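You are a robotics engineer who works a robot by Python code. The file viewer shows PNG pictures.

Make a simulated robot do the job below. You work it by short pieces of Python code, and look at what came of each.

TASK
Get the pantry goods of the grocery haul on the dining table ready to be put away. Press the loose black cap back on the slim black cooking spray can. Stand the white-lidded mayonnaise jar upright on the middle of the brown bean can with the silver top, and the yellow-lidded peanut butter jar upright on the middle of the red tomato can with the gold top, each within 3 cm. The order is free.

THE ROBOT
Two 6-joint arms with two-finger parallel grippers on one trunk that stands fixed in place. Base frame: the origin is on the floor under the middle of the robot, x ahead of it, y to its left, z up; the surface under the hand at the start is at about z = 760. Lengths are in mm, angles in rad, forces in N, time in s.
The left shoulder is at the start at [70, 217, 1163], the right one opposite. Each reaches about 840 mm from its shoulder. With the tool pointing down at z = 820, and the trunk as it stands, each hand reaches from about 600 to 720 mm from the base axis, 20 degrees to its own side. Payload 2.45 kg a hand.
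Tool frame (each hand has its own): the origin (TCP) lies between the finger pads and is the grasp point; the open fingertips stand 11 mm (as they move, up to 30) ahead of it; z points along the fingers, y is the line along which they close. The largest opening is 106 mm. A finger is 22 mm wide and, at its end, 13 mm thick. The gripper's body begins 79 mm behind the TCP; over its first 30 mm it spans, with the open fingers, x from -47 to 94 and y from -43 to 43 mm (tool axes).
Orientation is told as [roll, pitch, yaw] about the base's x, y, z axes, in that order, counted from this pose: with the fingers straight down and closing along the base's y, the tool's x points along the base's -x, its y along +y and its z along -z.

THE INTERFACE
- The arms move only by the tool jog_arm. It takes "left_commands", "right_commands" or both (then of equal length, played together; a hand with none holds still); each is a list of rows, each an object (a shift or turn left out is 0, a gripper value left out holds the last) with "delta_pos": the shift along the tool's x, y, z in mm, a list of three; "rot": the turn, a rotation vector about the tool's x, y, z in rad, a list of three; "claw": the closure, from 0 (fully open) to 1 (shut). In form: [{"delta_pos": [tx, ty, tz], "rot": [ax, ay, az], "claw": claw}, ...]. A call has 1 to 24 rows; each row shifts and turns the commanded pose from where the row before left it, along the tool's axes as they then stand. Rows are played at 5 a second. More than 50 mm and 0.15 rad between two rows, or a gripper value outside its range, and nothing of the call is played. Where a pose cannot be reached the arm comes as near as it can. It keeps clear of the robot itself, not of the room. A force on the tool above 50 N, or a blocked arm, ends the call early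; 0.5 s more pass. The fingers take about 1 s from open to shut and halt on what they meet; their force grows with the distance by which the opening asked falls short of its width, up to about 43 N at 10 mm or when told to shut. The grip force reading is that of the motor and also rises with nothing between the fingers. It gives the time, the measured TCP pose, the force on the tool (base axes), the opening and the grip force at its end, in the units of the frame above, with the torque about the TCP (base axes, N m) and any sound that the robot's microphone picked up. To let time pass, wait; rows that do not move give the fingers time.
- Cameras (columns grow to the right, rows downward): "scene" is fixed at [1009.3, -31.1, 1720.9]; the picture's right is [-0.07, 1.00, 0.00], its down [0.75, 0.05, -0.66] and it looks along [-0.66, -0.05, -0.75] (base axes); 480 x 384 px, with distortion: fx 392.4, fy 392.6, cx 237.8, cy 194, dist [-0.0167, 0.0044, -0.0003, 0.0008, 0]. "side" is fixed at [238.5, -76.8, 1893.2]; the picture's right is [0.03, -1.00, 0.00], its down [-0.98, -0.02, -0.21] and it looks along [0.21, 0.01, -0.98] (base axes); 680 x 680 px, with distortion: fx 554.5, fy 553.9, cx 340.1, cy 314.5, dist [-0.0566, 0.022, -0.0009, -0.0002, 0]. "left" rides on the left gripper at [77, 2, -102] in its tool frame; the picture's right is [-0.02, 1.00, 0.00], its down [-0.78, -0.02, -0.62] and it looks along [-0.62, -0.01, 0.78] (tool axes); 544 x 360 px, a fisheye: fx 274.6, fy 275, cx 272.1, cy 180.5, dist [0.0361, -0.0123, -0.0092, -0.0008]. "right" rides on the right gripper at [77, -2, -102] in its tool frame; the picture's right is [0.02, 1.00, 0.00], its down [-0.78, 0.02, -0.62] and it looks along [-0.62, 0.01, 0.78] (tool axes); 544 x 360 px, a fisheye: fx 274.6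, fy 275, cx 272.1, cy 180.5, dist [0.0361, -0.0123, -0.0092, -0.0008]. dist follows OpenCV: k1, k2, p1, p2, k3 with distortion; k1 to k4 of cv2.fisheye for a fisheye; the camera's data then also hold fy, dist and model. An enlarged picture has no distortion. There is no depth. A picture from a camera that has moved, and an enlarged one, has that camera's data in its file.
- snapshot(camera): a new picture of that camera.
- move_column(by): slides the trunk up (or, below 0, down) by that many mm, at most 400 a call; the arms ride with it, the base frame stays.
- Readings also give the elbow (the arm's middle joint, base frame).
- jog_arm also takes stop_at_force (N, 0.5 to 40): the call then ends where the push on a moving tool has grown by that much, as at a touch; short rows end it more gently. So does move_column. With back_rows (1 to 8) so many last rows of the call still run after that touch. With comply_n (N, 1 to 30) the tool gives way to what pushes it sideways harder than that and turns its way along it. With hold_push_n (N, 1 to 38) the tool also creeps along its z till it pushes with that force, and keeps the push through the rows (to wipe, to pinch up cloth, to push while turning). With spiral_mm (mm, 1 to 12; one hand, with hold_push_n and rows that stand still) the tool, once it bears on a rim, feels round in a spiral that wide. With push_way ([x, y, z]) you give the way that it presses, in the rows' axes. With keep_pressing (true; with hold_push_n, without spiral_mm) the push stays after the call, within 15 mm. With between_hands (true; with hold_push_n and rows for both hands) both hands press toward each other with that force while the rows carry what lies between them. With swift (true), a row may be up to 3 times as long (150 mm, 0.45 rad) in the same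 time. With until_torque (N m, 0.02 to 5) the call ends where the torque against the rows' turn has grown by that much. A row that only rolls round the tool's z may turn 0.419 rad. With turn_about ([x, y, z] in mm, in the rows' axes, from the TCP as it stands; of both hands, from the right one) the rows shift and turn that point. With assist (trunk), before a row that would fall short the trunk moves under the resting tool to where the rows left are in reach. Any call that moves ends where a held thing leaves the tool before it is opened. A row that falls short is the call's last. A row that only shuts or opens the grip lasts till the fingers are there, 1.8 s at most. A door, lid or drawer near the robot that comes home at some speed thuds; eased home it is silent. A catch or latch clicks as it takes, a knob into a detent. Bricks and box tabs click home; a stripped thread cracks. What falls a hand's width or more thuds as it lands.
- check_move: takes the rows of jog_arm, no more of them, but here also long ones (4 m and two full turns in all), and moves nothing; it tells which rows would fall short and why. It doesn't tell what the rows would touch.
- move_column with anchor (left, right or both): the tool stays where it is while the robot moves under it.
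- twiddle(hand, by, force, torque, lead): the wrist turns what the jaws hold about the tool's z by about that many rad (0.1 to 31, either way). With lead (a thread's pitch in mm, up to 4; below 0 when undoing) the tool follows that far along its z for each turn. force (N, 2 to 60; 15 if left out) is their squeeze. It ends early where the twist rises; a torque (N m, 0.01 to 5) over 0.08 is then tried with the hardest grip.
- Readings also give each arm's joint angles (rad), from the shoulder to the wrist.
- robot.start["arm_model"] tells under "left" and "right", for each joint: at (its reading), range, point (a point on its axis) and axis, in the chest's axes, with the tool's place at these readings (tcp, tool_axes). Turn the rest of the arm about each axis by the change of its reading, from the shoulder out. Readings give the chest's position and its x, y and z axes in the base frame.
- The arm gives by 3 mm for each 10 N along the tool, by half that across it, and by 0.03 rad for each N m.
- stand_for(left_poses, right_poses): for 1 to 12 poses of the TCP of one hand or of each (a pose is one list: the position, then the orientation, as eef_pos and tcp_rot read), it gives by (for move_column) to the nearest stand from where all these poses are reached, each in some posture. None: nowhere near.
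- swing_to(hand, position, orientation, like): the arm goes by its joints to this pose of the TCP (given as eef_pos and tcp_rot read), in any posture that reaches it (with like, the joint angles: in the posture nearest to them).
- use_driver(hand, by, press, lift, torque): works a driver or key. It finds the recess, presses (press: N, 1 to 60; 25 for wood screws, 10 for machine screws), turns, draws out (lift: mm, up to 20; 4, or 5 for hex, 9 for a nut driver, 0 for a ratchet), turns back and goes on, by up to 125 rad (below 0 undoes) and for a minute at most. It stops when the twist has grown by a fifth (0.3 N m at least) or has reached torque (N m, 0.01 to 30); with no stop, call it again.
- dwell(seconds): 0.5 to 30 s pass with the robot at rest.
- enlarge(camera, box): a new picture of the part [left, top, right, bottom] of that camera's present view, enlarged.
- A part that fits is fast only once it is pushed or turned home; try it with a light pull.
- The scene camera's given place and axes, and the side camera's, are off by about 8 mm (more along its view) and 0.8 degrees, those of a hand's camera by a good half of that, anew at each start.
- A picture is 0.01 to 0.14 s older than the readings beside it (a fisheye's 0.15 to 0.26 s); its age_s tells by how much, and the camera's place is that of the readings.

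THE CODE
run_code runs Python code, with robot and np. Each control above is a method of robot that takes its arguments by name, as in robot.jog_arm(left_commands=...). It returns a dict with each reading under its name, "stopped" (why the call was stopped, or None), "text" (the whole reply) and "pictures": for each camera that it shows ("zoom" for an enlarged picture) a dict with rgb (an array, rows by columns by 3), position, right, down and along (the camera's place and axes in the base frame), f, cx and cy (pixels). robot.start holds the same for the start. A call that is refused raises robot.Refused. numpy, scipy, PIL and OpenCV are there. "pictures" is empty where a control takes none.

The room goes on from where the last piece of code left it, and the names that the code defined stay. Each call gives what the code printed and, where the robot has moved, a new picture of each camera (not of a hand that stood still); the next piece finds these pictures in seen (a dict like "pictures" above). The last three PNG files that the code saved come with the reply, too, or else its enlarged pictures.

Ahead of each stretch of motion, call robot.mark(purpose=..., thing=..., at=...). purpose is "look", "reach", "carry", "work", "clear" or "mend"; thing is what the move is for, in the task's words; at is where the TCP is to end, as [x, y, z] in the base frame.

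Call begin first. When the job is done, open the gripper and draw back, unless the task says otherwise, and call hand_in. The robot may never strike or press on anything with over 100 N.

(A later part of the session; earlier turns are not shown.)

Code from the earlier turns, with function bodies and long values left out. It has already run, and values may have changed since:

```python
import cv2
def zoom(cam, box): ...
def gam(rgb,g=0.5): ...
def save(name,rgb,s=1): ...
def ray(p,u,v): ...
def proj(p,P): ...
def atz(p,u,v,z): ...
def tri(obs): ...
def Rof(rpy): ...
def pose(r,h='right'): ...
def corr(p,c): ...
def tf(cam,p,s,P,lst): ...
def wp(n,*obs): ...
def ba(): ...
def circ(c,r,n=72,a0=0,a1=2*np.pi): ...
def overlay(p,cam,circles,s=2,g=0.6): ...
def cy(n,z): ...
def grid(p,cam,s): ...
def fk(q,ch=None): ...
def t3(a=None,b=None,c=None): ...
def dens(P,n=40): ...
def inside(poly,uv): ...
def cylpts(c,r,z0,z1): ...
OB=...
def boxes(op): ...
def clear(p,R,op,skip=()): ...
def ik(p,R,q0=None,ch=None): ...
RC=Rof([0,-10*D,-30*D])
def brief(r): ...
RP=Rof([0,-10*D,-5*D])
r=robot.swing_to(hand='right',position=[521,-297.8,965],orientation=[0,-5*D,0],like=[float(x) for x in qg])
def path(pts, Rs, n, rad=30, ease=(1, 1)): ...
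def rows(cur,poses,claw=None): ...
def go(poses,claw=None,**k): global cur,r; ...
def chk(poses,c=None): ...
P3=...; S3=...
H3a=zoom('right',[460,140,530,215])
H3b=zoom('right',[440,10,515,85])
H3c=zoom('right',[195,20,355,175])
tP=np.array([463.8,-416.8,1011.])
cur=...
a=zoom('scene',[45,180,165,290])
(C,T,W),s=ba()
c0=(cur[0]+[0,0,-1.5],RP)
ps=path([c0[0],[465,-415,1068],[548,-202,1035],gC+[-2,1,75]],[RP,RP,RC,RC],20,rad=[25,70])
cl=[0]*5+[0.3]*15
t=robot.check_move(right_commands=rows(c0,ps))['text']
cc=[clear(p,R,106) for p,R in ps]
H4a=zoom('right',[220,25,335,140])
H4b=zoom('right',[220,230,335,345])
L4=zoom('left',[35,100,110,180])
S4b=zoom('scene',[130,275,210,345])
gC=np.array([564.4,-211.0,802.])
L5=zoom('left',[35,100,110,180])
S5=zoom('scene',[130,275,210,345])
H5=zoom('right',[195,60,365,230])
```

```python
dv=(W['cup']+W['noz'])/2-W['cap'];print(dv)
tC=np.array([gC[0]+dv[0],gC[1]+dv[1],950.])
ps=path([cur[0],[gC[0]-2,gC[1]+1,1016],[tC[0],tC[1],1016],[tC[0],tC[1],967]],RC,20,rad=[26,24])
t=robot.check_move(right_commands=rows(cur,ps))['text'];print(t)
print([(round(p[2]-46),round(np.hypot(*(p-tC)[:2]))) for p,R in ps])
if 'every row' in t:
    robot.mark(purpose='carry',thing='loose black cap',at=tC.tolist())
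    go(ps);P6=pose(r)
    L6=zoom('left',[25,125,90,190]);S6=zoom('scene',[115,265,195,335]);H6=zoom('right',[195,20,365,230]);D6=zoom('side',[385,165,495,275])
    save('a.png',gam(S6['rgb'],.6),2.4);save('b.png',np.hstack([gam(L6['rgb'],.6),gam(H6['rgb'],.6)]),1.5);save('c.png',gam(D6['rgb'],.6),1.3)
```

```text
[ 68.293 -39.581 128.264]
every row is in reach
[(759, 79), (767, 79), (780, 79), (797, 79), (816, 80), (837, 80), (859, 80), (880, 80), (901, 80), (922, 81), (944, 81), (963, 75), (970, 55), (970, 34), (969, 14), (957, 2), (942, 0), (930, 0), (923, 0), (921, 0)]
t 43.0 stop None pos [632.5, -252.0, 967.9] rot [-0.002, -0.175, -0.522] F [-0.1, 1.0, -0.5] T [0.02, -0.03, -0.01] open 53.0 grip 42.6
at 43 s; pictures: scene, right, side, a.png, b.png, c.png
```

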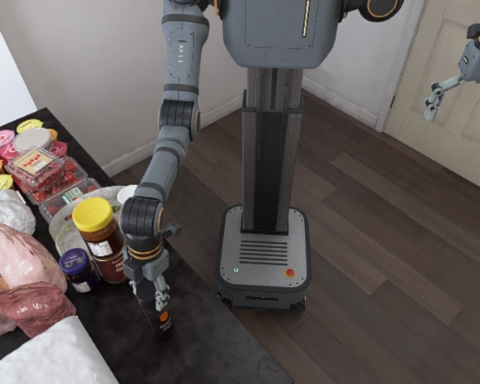

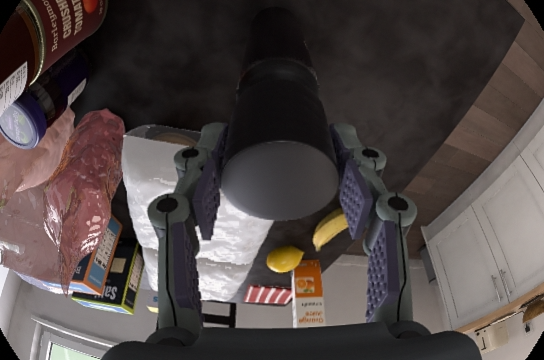

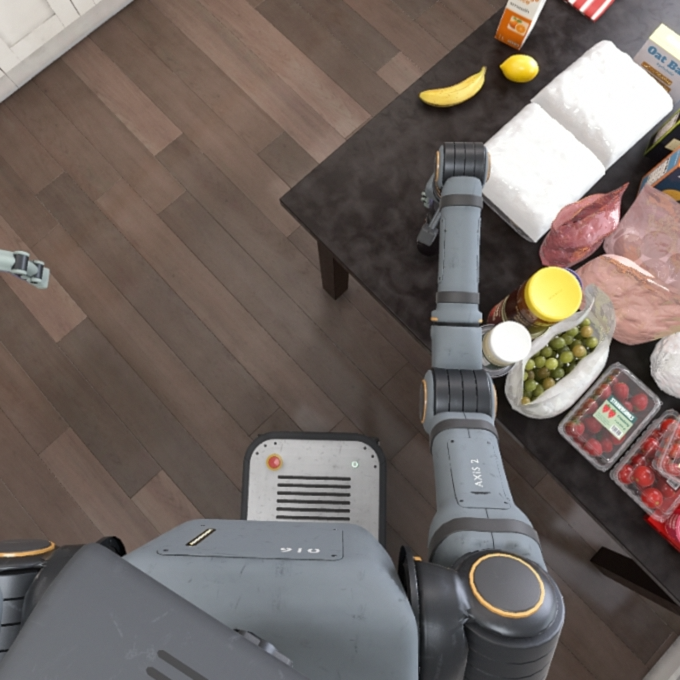

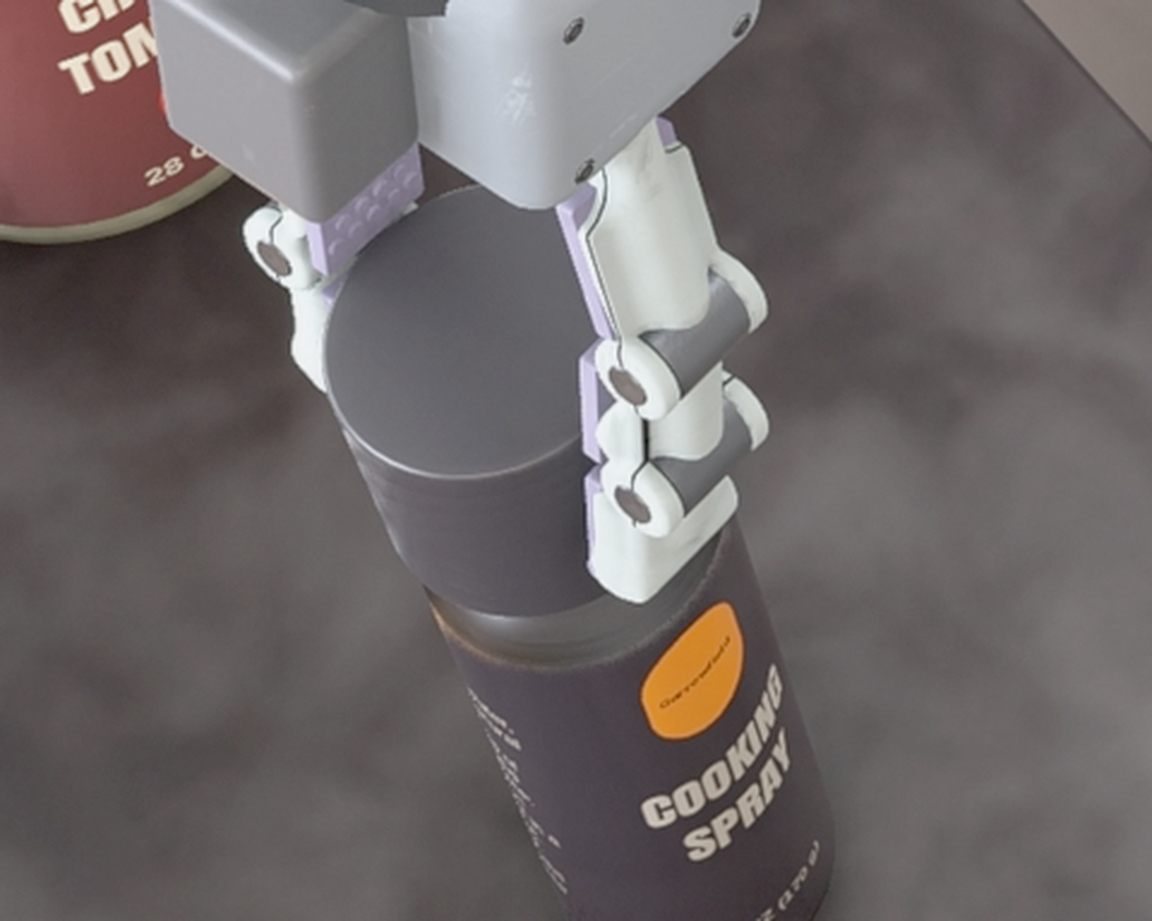

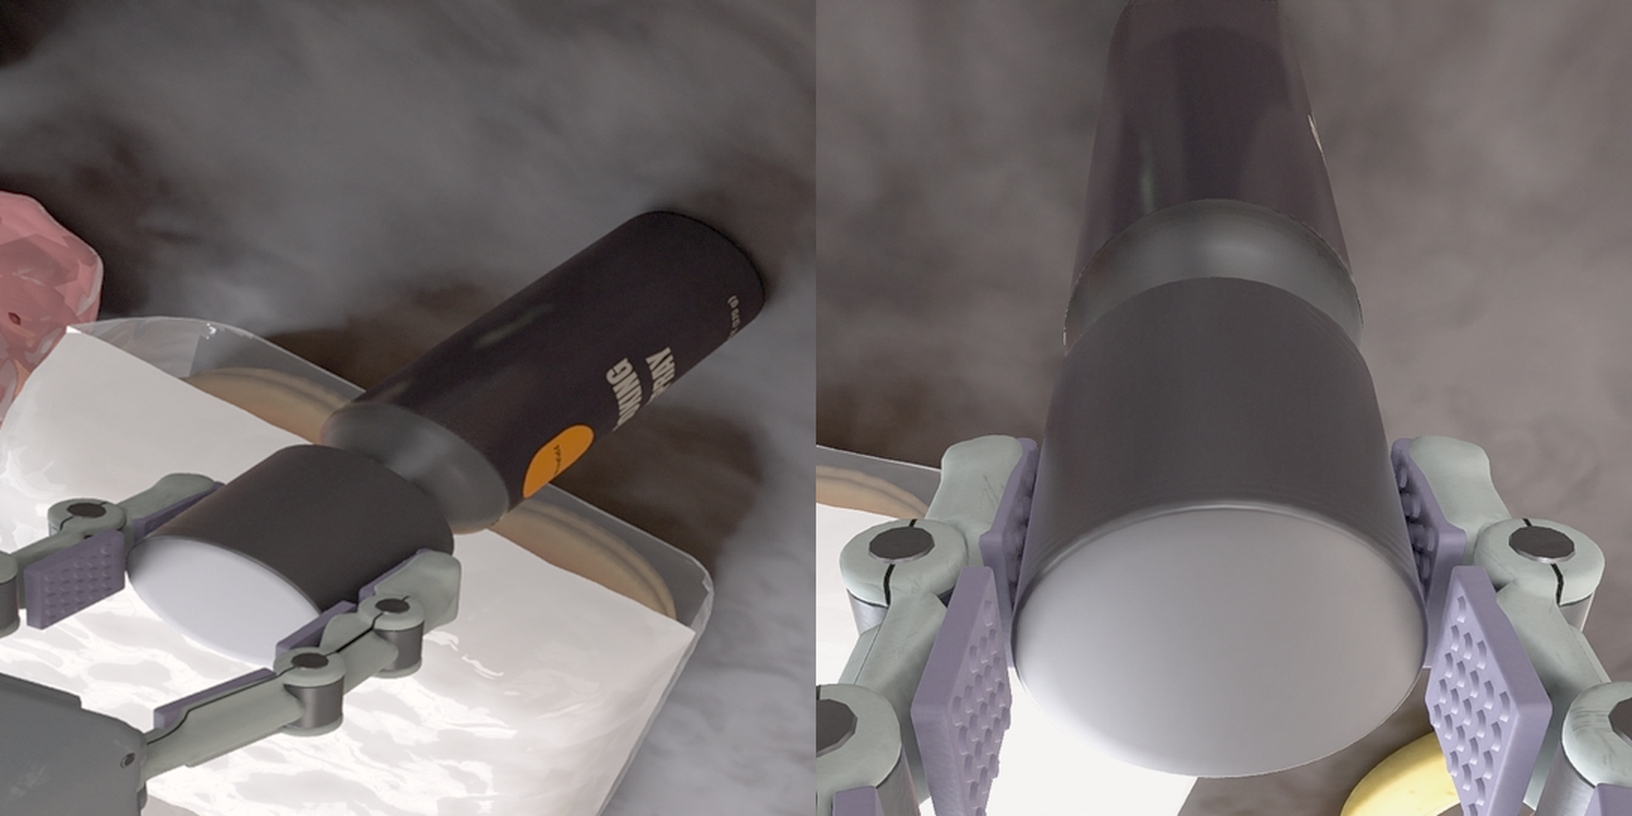

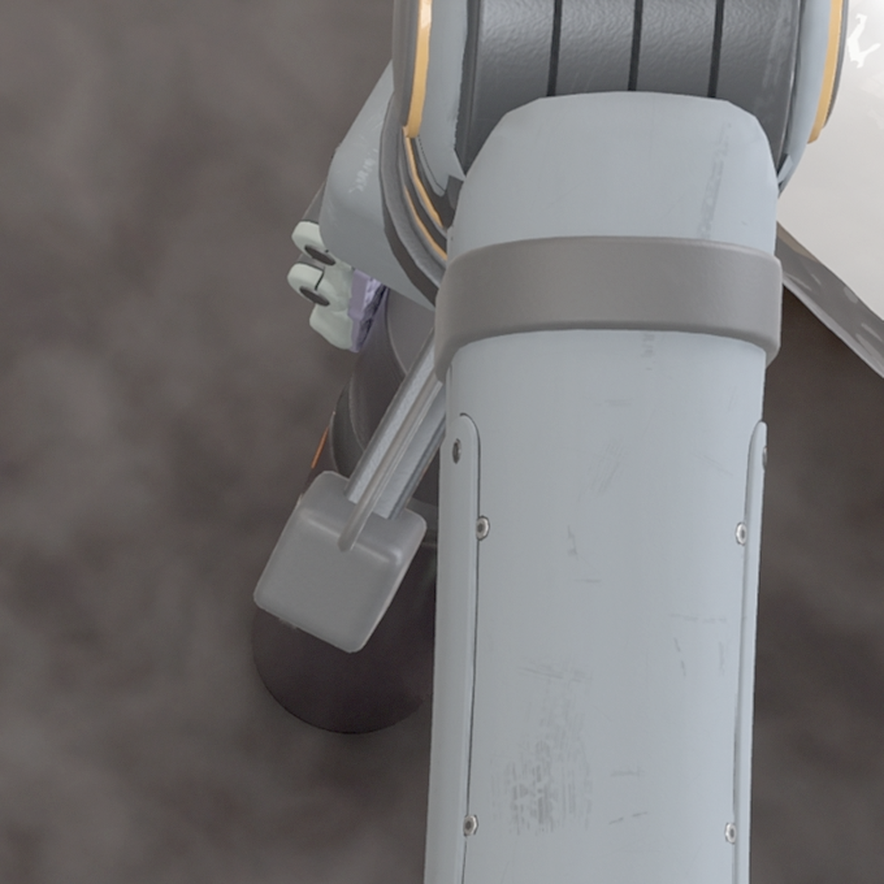

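```python
from scipy.ndimage import map_coordinates, gaussian_filter
ax=(W['cup']+W['noz'])/2
def rect(p,cam,z0=860,z1=985,k=6):
    q=corr(p,C[cam]);d=ax[:2]-q['position'][:2];dist=np.linalg.norm(d);d/=dist;n=np.array([d[1],-d[0]])
    ss,zz=np.meshgrid(np.arange(-42,42,1/k),np.arange(z1,z0,-1/k))
    P=np.stack([ax[0]+n[0]*ss,ax[1]+n[1]*ss,zz],-1).reshape(-1,3);uv=proj(q,P)
    im=np.stack([map_coordinates(gam(p['rgb'],.6)[...,c].astype(float),[uv[:,1],uv[:,0]],order=1).reshape(ss.shape) for c in range(3)],-1)
    im=np.clip((im-40)*2,0,255).astype(np.uint8).copy()
    rr=26.5/np.sqrt(1-(26.5/dist)**2)
    for s_ in (-rr,rr):
        for y in range(0,im.shape[0],14): im[y:y+3,int(round((s_+42)*k))]=(255,0,0)
    print(cam,'right dir',n);return im
save('a.png',np.hstack([rect(S6,'scene'),rect(L6,'left'),rect(H6,'right')]))
```

```text
scene right dir [-0.504  0.863]
left right dir [-0.883 -0.469]
right right dir [-0.438 -0.899]
at 43 s; pictures: a.png
```

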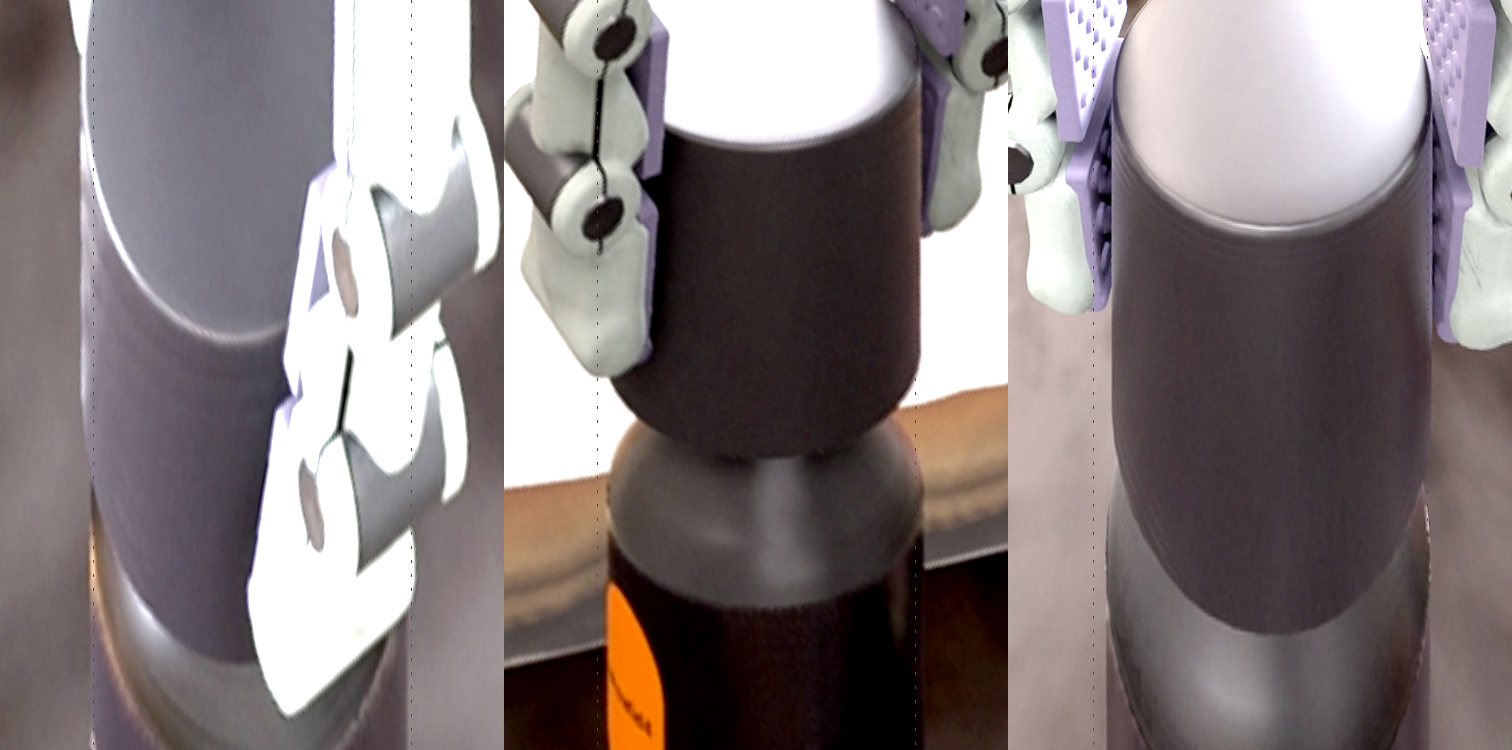

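```python
tC[:2]+=[-1.0,1.0]
robot.mark(purpose='carry',thing='loose black cap',at=tC.tolist())
ps=[(np.array([tC[0],tC[1],967.-d]),RC) for d in np.cumsum([3,3,3,2,2,2,2,2,2,2,2,2])]
go(ps,stop_at_force=5);print(r['text'])
L7=zoom('left',[25,125,90,190]);S7=zoom('scene',[115,265,195,335]);H7=zoom('right',[195,20,365,230])
save('a.png',np.hstack([rect(S7,'scene'),rect(L7,'left'),rect(H7,'right')]))
```

```text
t 45.1 stop stopped in row 8 (right hand): the force on the tool changed by as much as was asked; the commanded pose now lies on the row's line, as far along as the tool got pos [630.9, -250.8, 954.1] rot [-0.004, -0.175, -0.521] F [-0.2, -0.2, 3.3] T [-0.02, -0.02, 0.01] open 53.0 grip 42.7
clock: 45.1
left_eef_pos: [401.6, 339.1, 1278.7]
left_tcp_rot: [0.0, 0.003, 0.0]
left_contact_force: [0.4, -0.8, -0.8]
left_wrist_torque: [-0.01, -0.05, -0.02]
left_opening: 105.8
left_finger_force: 0.1
left_joint angles: [0.01, 2.396, 0.0, 2.042, 2.342, -1.241, 0.332]
left_elbow: [94.3, 418.6, 1581.0]
right_eef_pos: [630.9, -250.8, 954.1]
right_tcp_rot: [-0.004, -0.175, -0.521]
right_contact_force: [-0.2, -0.2, 3.3]
right_wrist_torque: [-0.02, -0.02, 0.01]
right_opening: 53.0
right_finger_force: 42.7
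right_joint angles: [0.653, 0.031, 0.0, 1.087, -0.059, -1.587, 0.497]
right_elbow: [271.4, -226.9, 1144.3]
right joints allow a turn about the tool's z of: [2.443, -3.491]
trunk travel left (down, up): [-835.0, 105.0]
chest position: [3.8, 0.2, 1362.5]
chest axes: [[1.0, 0.0, -0.0026], [0.0, 1.0, -0.0008], [0.0026, 0.0008, 1.0]]
stopped in row 8 (right hand): the force on the tool changed by as much as was asked; the commanded pose now lies on the row's line, as far along as the tool got
scene right dir [-0.504  0.863]
left right dir [-0.883 -0.469]
right right dir [-0.459 -0.889]
at 45 s; pictures: scene, right, side, a.png
```

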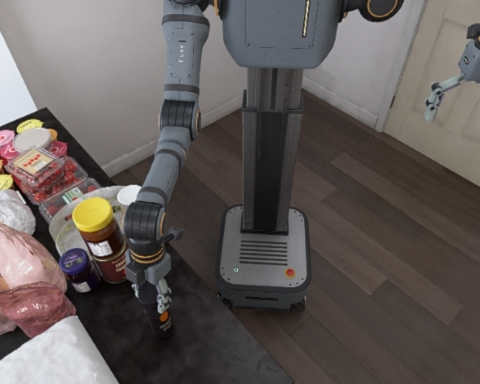

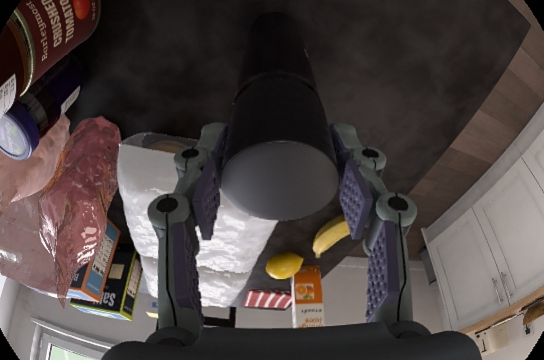

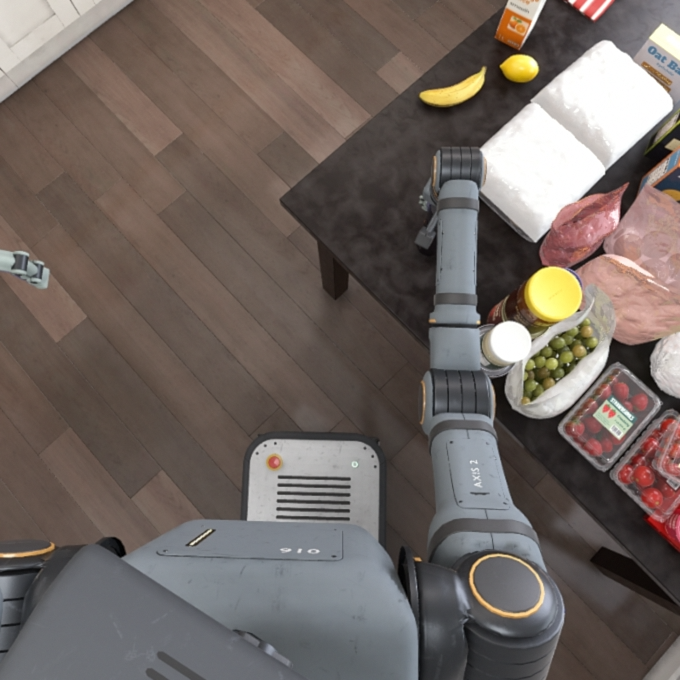

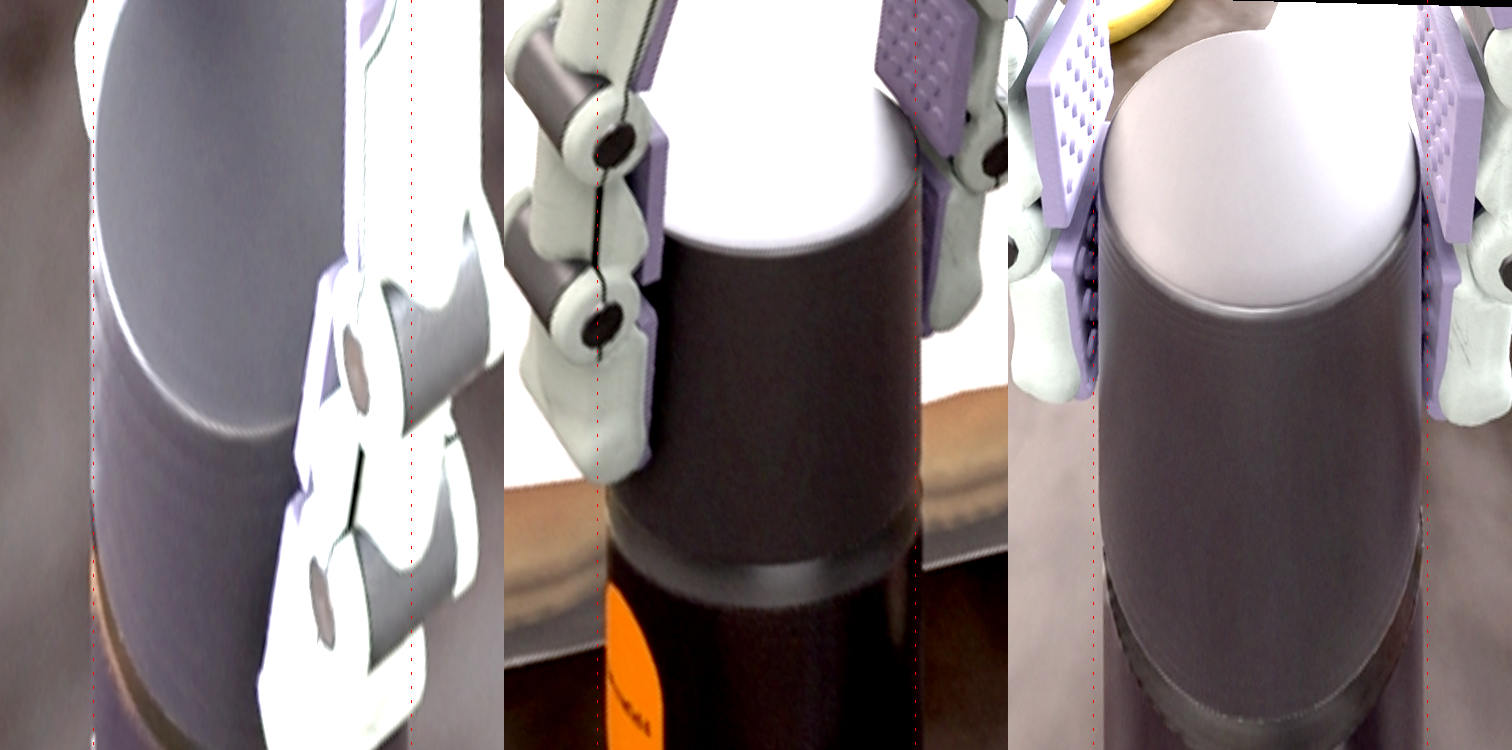

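```python
robot.mark(purpose='work',thing='black cap on the cooking spray can',at=[float(tC[0]),float(tC[1]),949.])
way=[float(x) for x in RC.T@np.array([0,0,-1.])]
r=robot.jog_arm(right_commands=[{'delta_pos':[0,0,0]} for _ in range(10)],hold_push_n=28,push_way=way);print(r['text'])
L8=zoom('left',[25,125,90,190]);S8=zoom('scene',[115,265,195,335]);H8=zoom('right',[195,20,365,230])
save('a.png',np.hstack([rect(S8,'scene',840),rect(L8,'left',840),rect(H8,'right',840)]))
```

```text
clock: 47.2
left_eef_pos: [398.6, 340.9, 1277.6]
left_tcp_rot: [-0.002, 0.0, 0.0]
left_contact_force: [-0.3, 0.1, 0.0]
left_mean force: [0.13, 0.0, -0.04]
left_wrist_torque: [0.02, -0.04, -0.02]
left_opening: 105.8
left_finger_force: 0.2
left_joint angles: [0.0, 2.405, 0.0, 2.035, 2.349, -1.234, 0.325]
left_elbow: [96.2, 416.1, 1580.2]
right_eef_pos: [631.3, -249.8, 953.0]
right_tcp_rot: [-0.006, -0.186, -0.523]
right_contact_force: [-1.9, -1.9, 27.9]
right_mean force: [-1.63, -1.56, 22.35]
right_wrist_torque: [-0.22, 0.15, 0.01]
right_opening: 53.0
right_finger_force: 42.8
right_joint angles: [0.661, 0.03, 0.0, 1.059, -0.07, -1.56, 0.501]
right_elbow: [274.5, -228.7, 1145.7]
right joints allow a turn about the tool's z of: [2.443, -3.491]
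trunk travel left (down, up): [-835.0, 105.0]
chest position: [-2.7, 2.7, 1362.9]
chest axes: [[1.0, 0.0, 0.0015], [0.0, 1.0, -0.002], [-0.0015, 0.002, 1.0]]
heard: snap
scene right dir [-0.504  0.863]
left right dir [-0.882 -0.472]
right right dir [-0.463 -0.886]
at 47 s; pictures: scene, left, side, a.png
```

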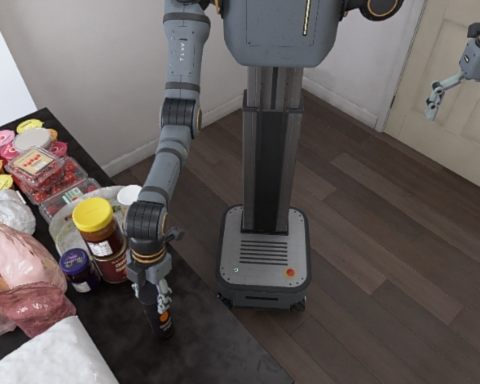

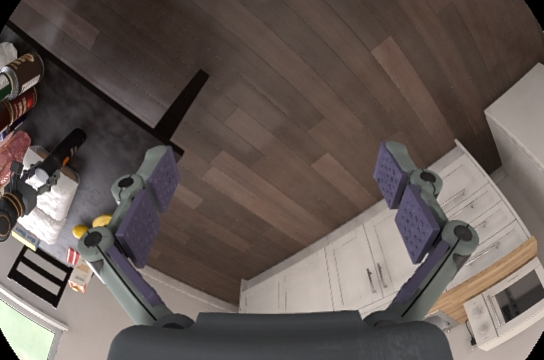

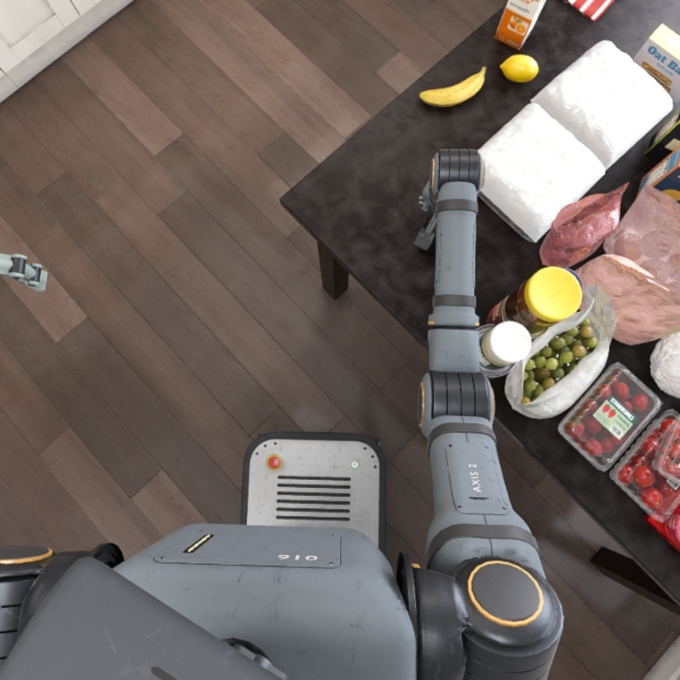

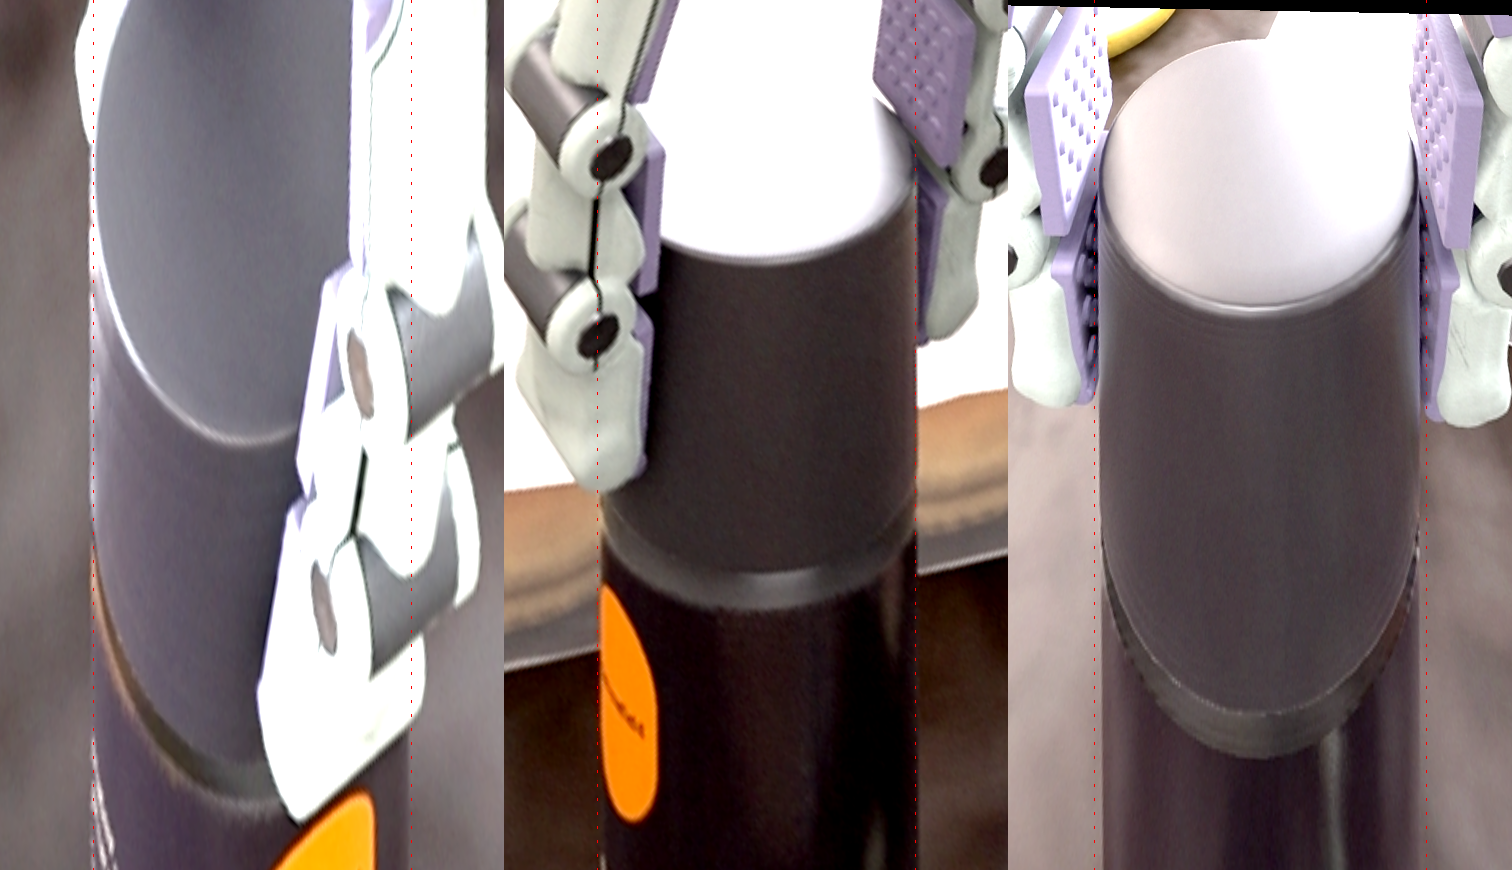

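```python
robot.mark(purpose='work',thing='black cap on the cooking spray can',at=[float(tC[0]),float(tC[1]),958.])
up=lambda d:{'delta_pos':[float(x) for x in RC.T@np.array([0,0,d])]}
r=robot.jog_arm(right_commands=[up(2),up(2),up(2),up(0),up(0)]);brief(r);print(r['right_mean force'])
dz=958-r['right_eef_pos'][2]
if dz>2:
    dz+=0.3*max(0,r['right_mean force'][2])
    r=robot.jog_arm(right_commands=[up(dz/3)]*3+[up(0)]*3);brief(r);print(r['right_mean force'])
print(r['text'][-200:])
L9=zoom('left',[25,125,90,190]);S9=zoom('scene',[115,265,195,335]);H9=zoom('right',[195,20,365,230])
save('a.png',np.hstack([rect(S9,'scene',840),rect(L9,'left',840),rect(H9,'right',840)]))
save('b.png',np.hstack([gam(S8['rgb'],.7),gam(S9['rgb'],.7)]),1.6)
```

```text
t 48.3 stop None pos [631.2, -249.9, 953.1] rot [-0.006, -0.186, -0.523] F [-0.3, -1.6, 16.9] T [-0.2, -0.06, -0.01] open 53.0 grip 42.3
[-0.49, -1.62, 17.26]
t 49.6 stop None pos [630.8, -250.4, 952.8] rot [-0.003, -0.178, -0.521] F [0.3, -1.0, -0.1] T [-0.16, -0.11, -0.02] open 53.0 grip 42.9
[0.59, -0.47, 0.31]
out the tool's z of: [2.443, -3.491]
trunk travel left (down, up): [-835.0, 105.0]
chest position: [4.5, 1.2, 1362.0]
chest axes: [[1.0, 0.0001, -0.003], [-0.0001, 1.0, -0.0006], [0.003, 0.0006, 1.0]]
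scene right dir [-0.504  0.863]
left right dir [-0.883 -0.469]
right right dir [-0.467 -0.884]
at 50 s; pictures: scene, left, side, a.png, b.png
```

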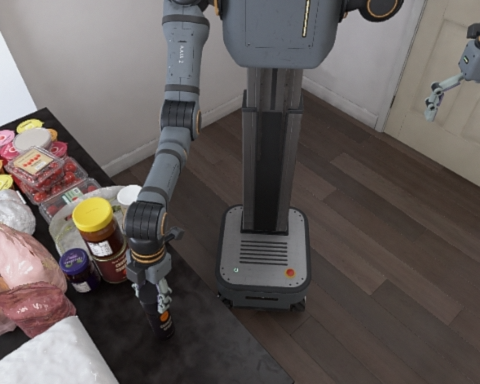

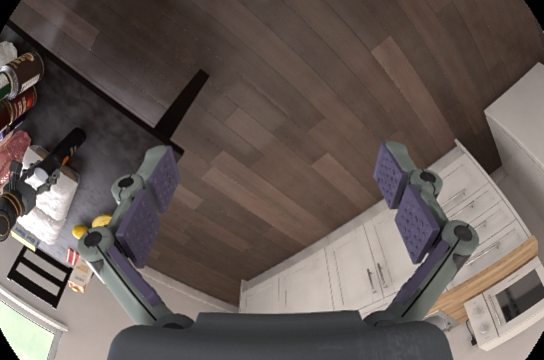

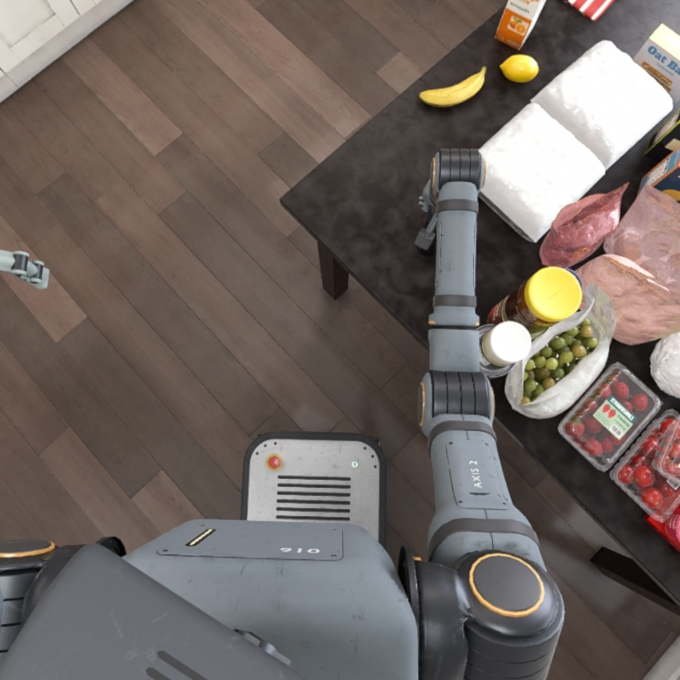

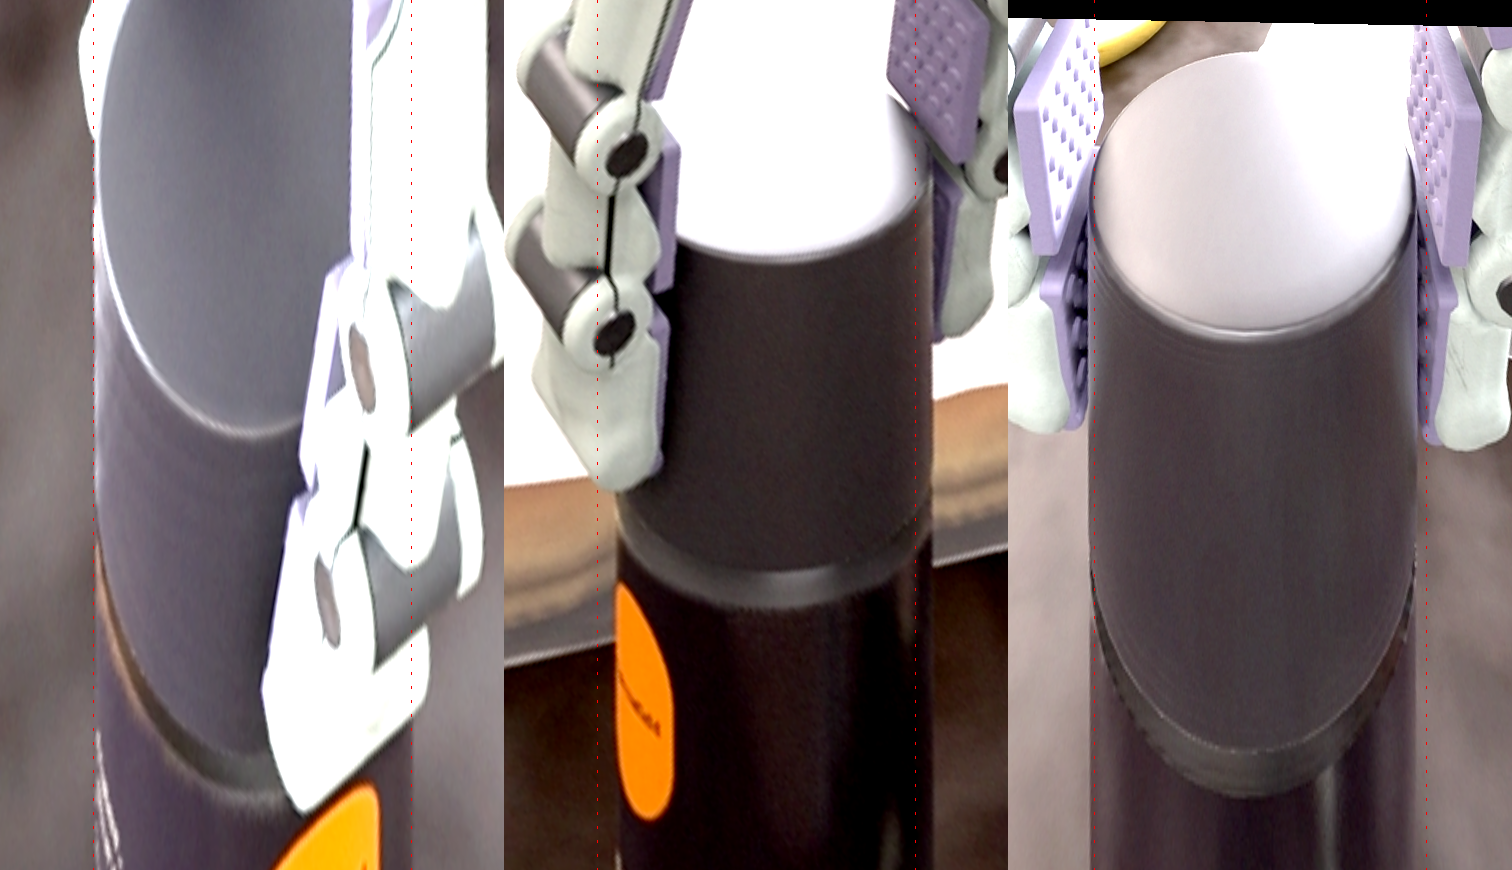

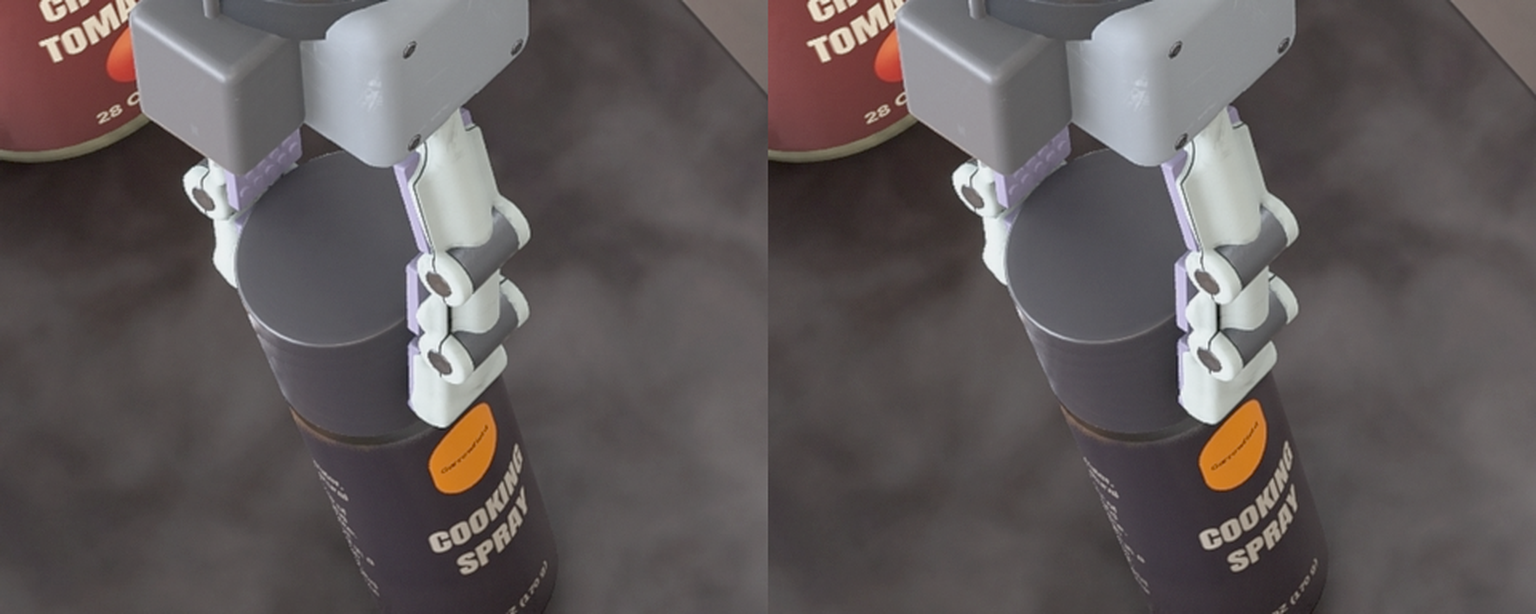

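```python
B0=zoom('scene',[120,275,200,345])
robot.mark(purpose='work',thing='black cap on the cooking spray can',at=[float(tC[0]),float(tC[1]),958.])
r=robot.jog_arm(right_commands=[up(2.5),up(2.5),up(2),up(0),up(0),up(0)]);brief(r);print(r['right_mean force'],r['text'][-80:])
L10=zoom('left',[25,125,90,190]);S10=zoom('scene',[115,265,195,335]);H10=zoom('right',[195,20,365,230]);B1=zoom('scene',[120,275,200,345])
save('a.png',np.hstack([rect(S10,'scene',840),rect(L10,'left',840),rect(H10,'right',840)]))
save('b.png',np.hstack([gam(B0['rgb'],.7),gam(B1['rgb'],.7)]),1.6)
```

```text
t 50.9 stop None pos [631.4, -249.4, 959.1] rot [-0.001, -0.174, -0.521] F [0.3, 0.7, -1.8] T [0.0, -0.01, -0.02] open 53.0 grip 42.6
[-0.33, 0.14, -1.79] 0]
chest axes: [[1.0, 0.0, -0.0033], [0.0, 1.0, -0.0005], [0.0033, 0.0005, 1.0]]
scene right dir [-0.504  0.863]
left right dir [-0.883 -0.469]
right right dir [-0.452 -0.892]
at 51 s; pictures: scene, right, side, a.png, b.png
```

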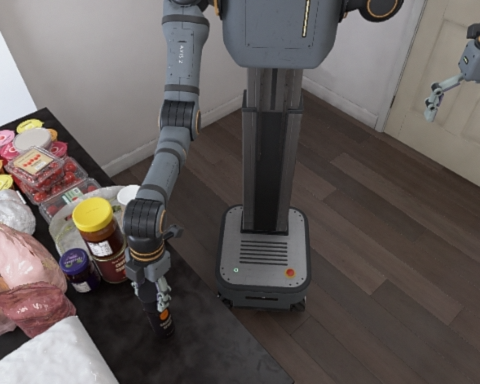

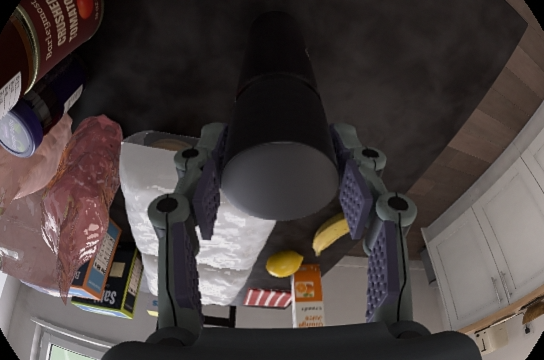

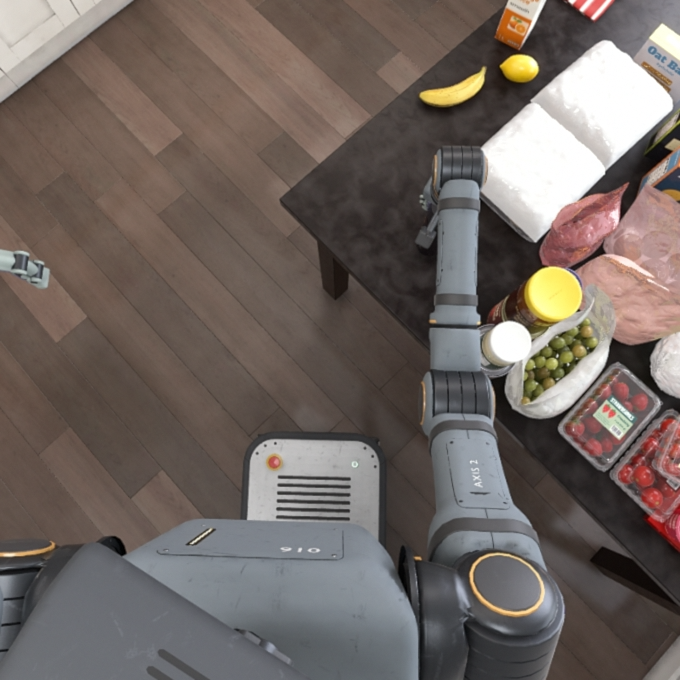

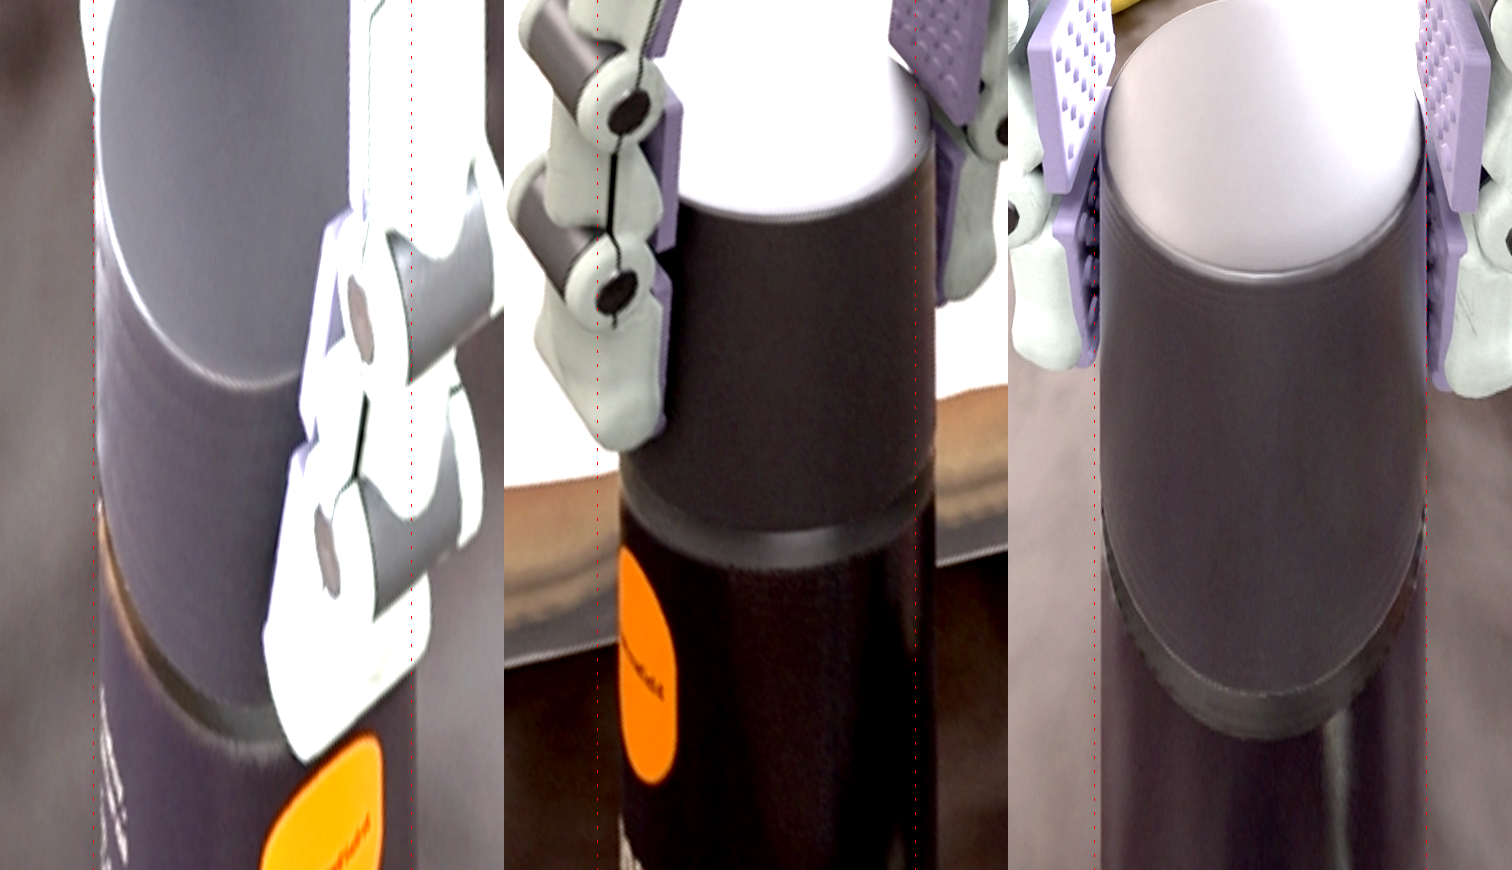

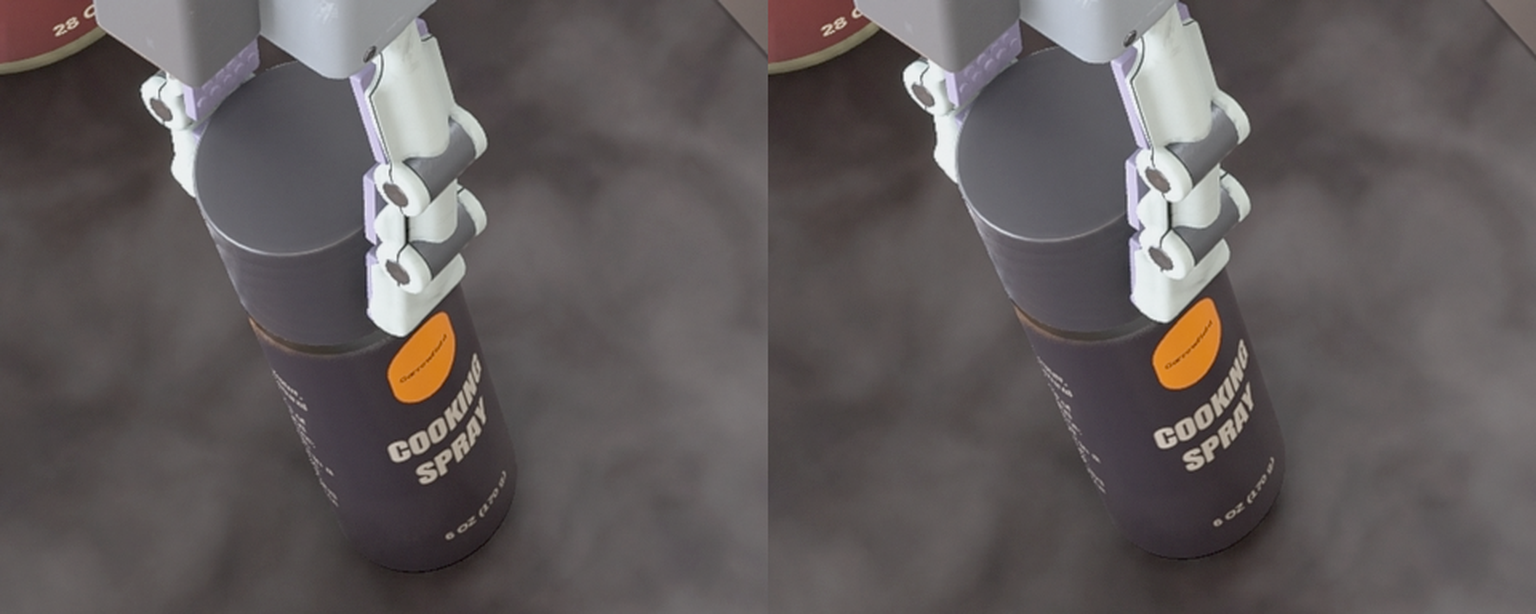

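```python
robot.mark(purpose='work',thing='black cap on the cooking spray can',at=[float(tC[0]),float(tC[1]),952.5])
r=robot.jog_arm(right_commands=[up(-3),up(-2.5),up(-1.5),up(-1)]);brief(r)
cur=(np.array([tC[0],tC[1],952.]),RC)
end=np.array([535.,-190,1050])
ps=path([cur[0],cur[0]+[-3,2,62],end],RC,10,rad=30)
t=robot.check_move(right_commands=rows(cur,ps))['text'];print(t)
if r['right_eef_pos'][2]<954.5 and 'every row' in t:
    robot.mark(purpose='clear',thing='cooking spray can',at=end.tolist())
    go([cur],claw=0.0)
    if r['right_opening']>90: go(ps)
    print(r['text'][-120:])
    Fa=zoom('scene',[45,175,215,355]);Fb=zoom('side',[400,185,620,405]);Fc=zoom('left',[0,60,110,190])
    cs=[(cy('bean',872),50),(cy('bean',990),34),(cy('tom',872),50),(cy('tom',1016),44.5),(cy('cup',958),26.5)]
    save('a.png',overlay(Fa,'scene',cs,2.4,.8));save('b.png',overlay(Fb,'side',cs,1.4,.8))
    n=robot.snapshot(camera='side')['pictures']['side']['rgb'].astype(int);o=robot.start['pictures']['side']['rgb'].astype(int)
    save('c.png',np.hstack([(np.abs(n-o).clip(0,85)*3).astype(np.uint8),cv2.resize(gam(Fc['rgb'],.8),(680,680))]))
```

```text
t 52.1 stop None pos [630.7, -249.6, 954.3] rot [0.001, -0.175, -0.521] F [-0.3, -0.2, -0.8] T [0.01, -0.05, 0.01] open 53.0 grip 42.8
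every row is in reach
t 53.2 stop None pos [630.8, -250.8, 950.8] rot [-0.003, -0.175, -0.519] F [0.9, 0.6, -0.5] T [-0.02, 0.01, 0.01] open 105.9 grip 0.0
t 55.8 stop None pos [533.8, -191.3, 1051.5] rot [0.0, -0.18, -0.522] F [-0.1, -0.6, -1.3] T [0.0, 0.0, -0.01] open 105.9 grip 0.1
 105.0]
chest position: [4.1, 1.5, 1362.0]
chest axes: [[1.0, 0.0, -0.0026], [0.0, 1.0, -0.0009], [0.0026, 0.0009, 1.0]]
at 56 s; pictures: scene, right, side, a.png, b.png, c.png
```

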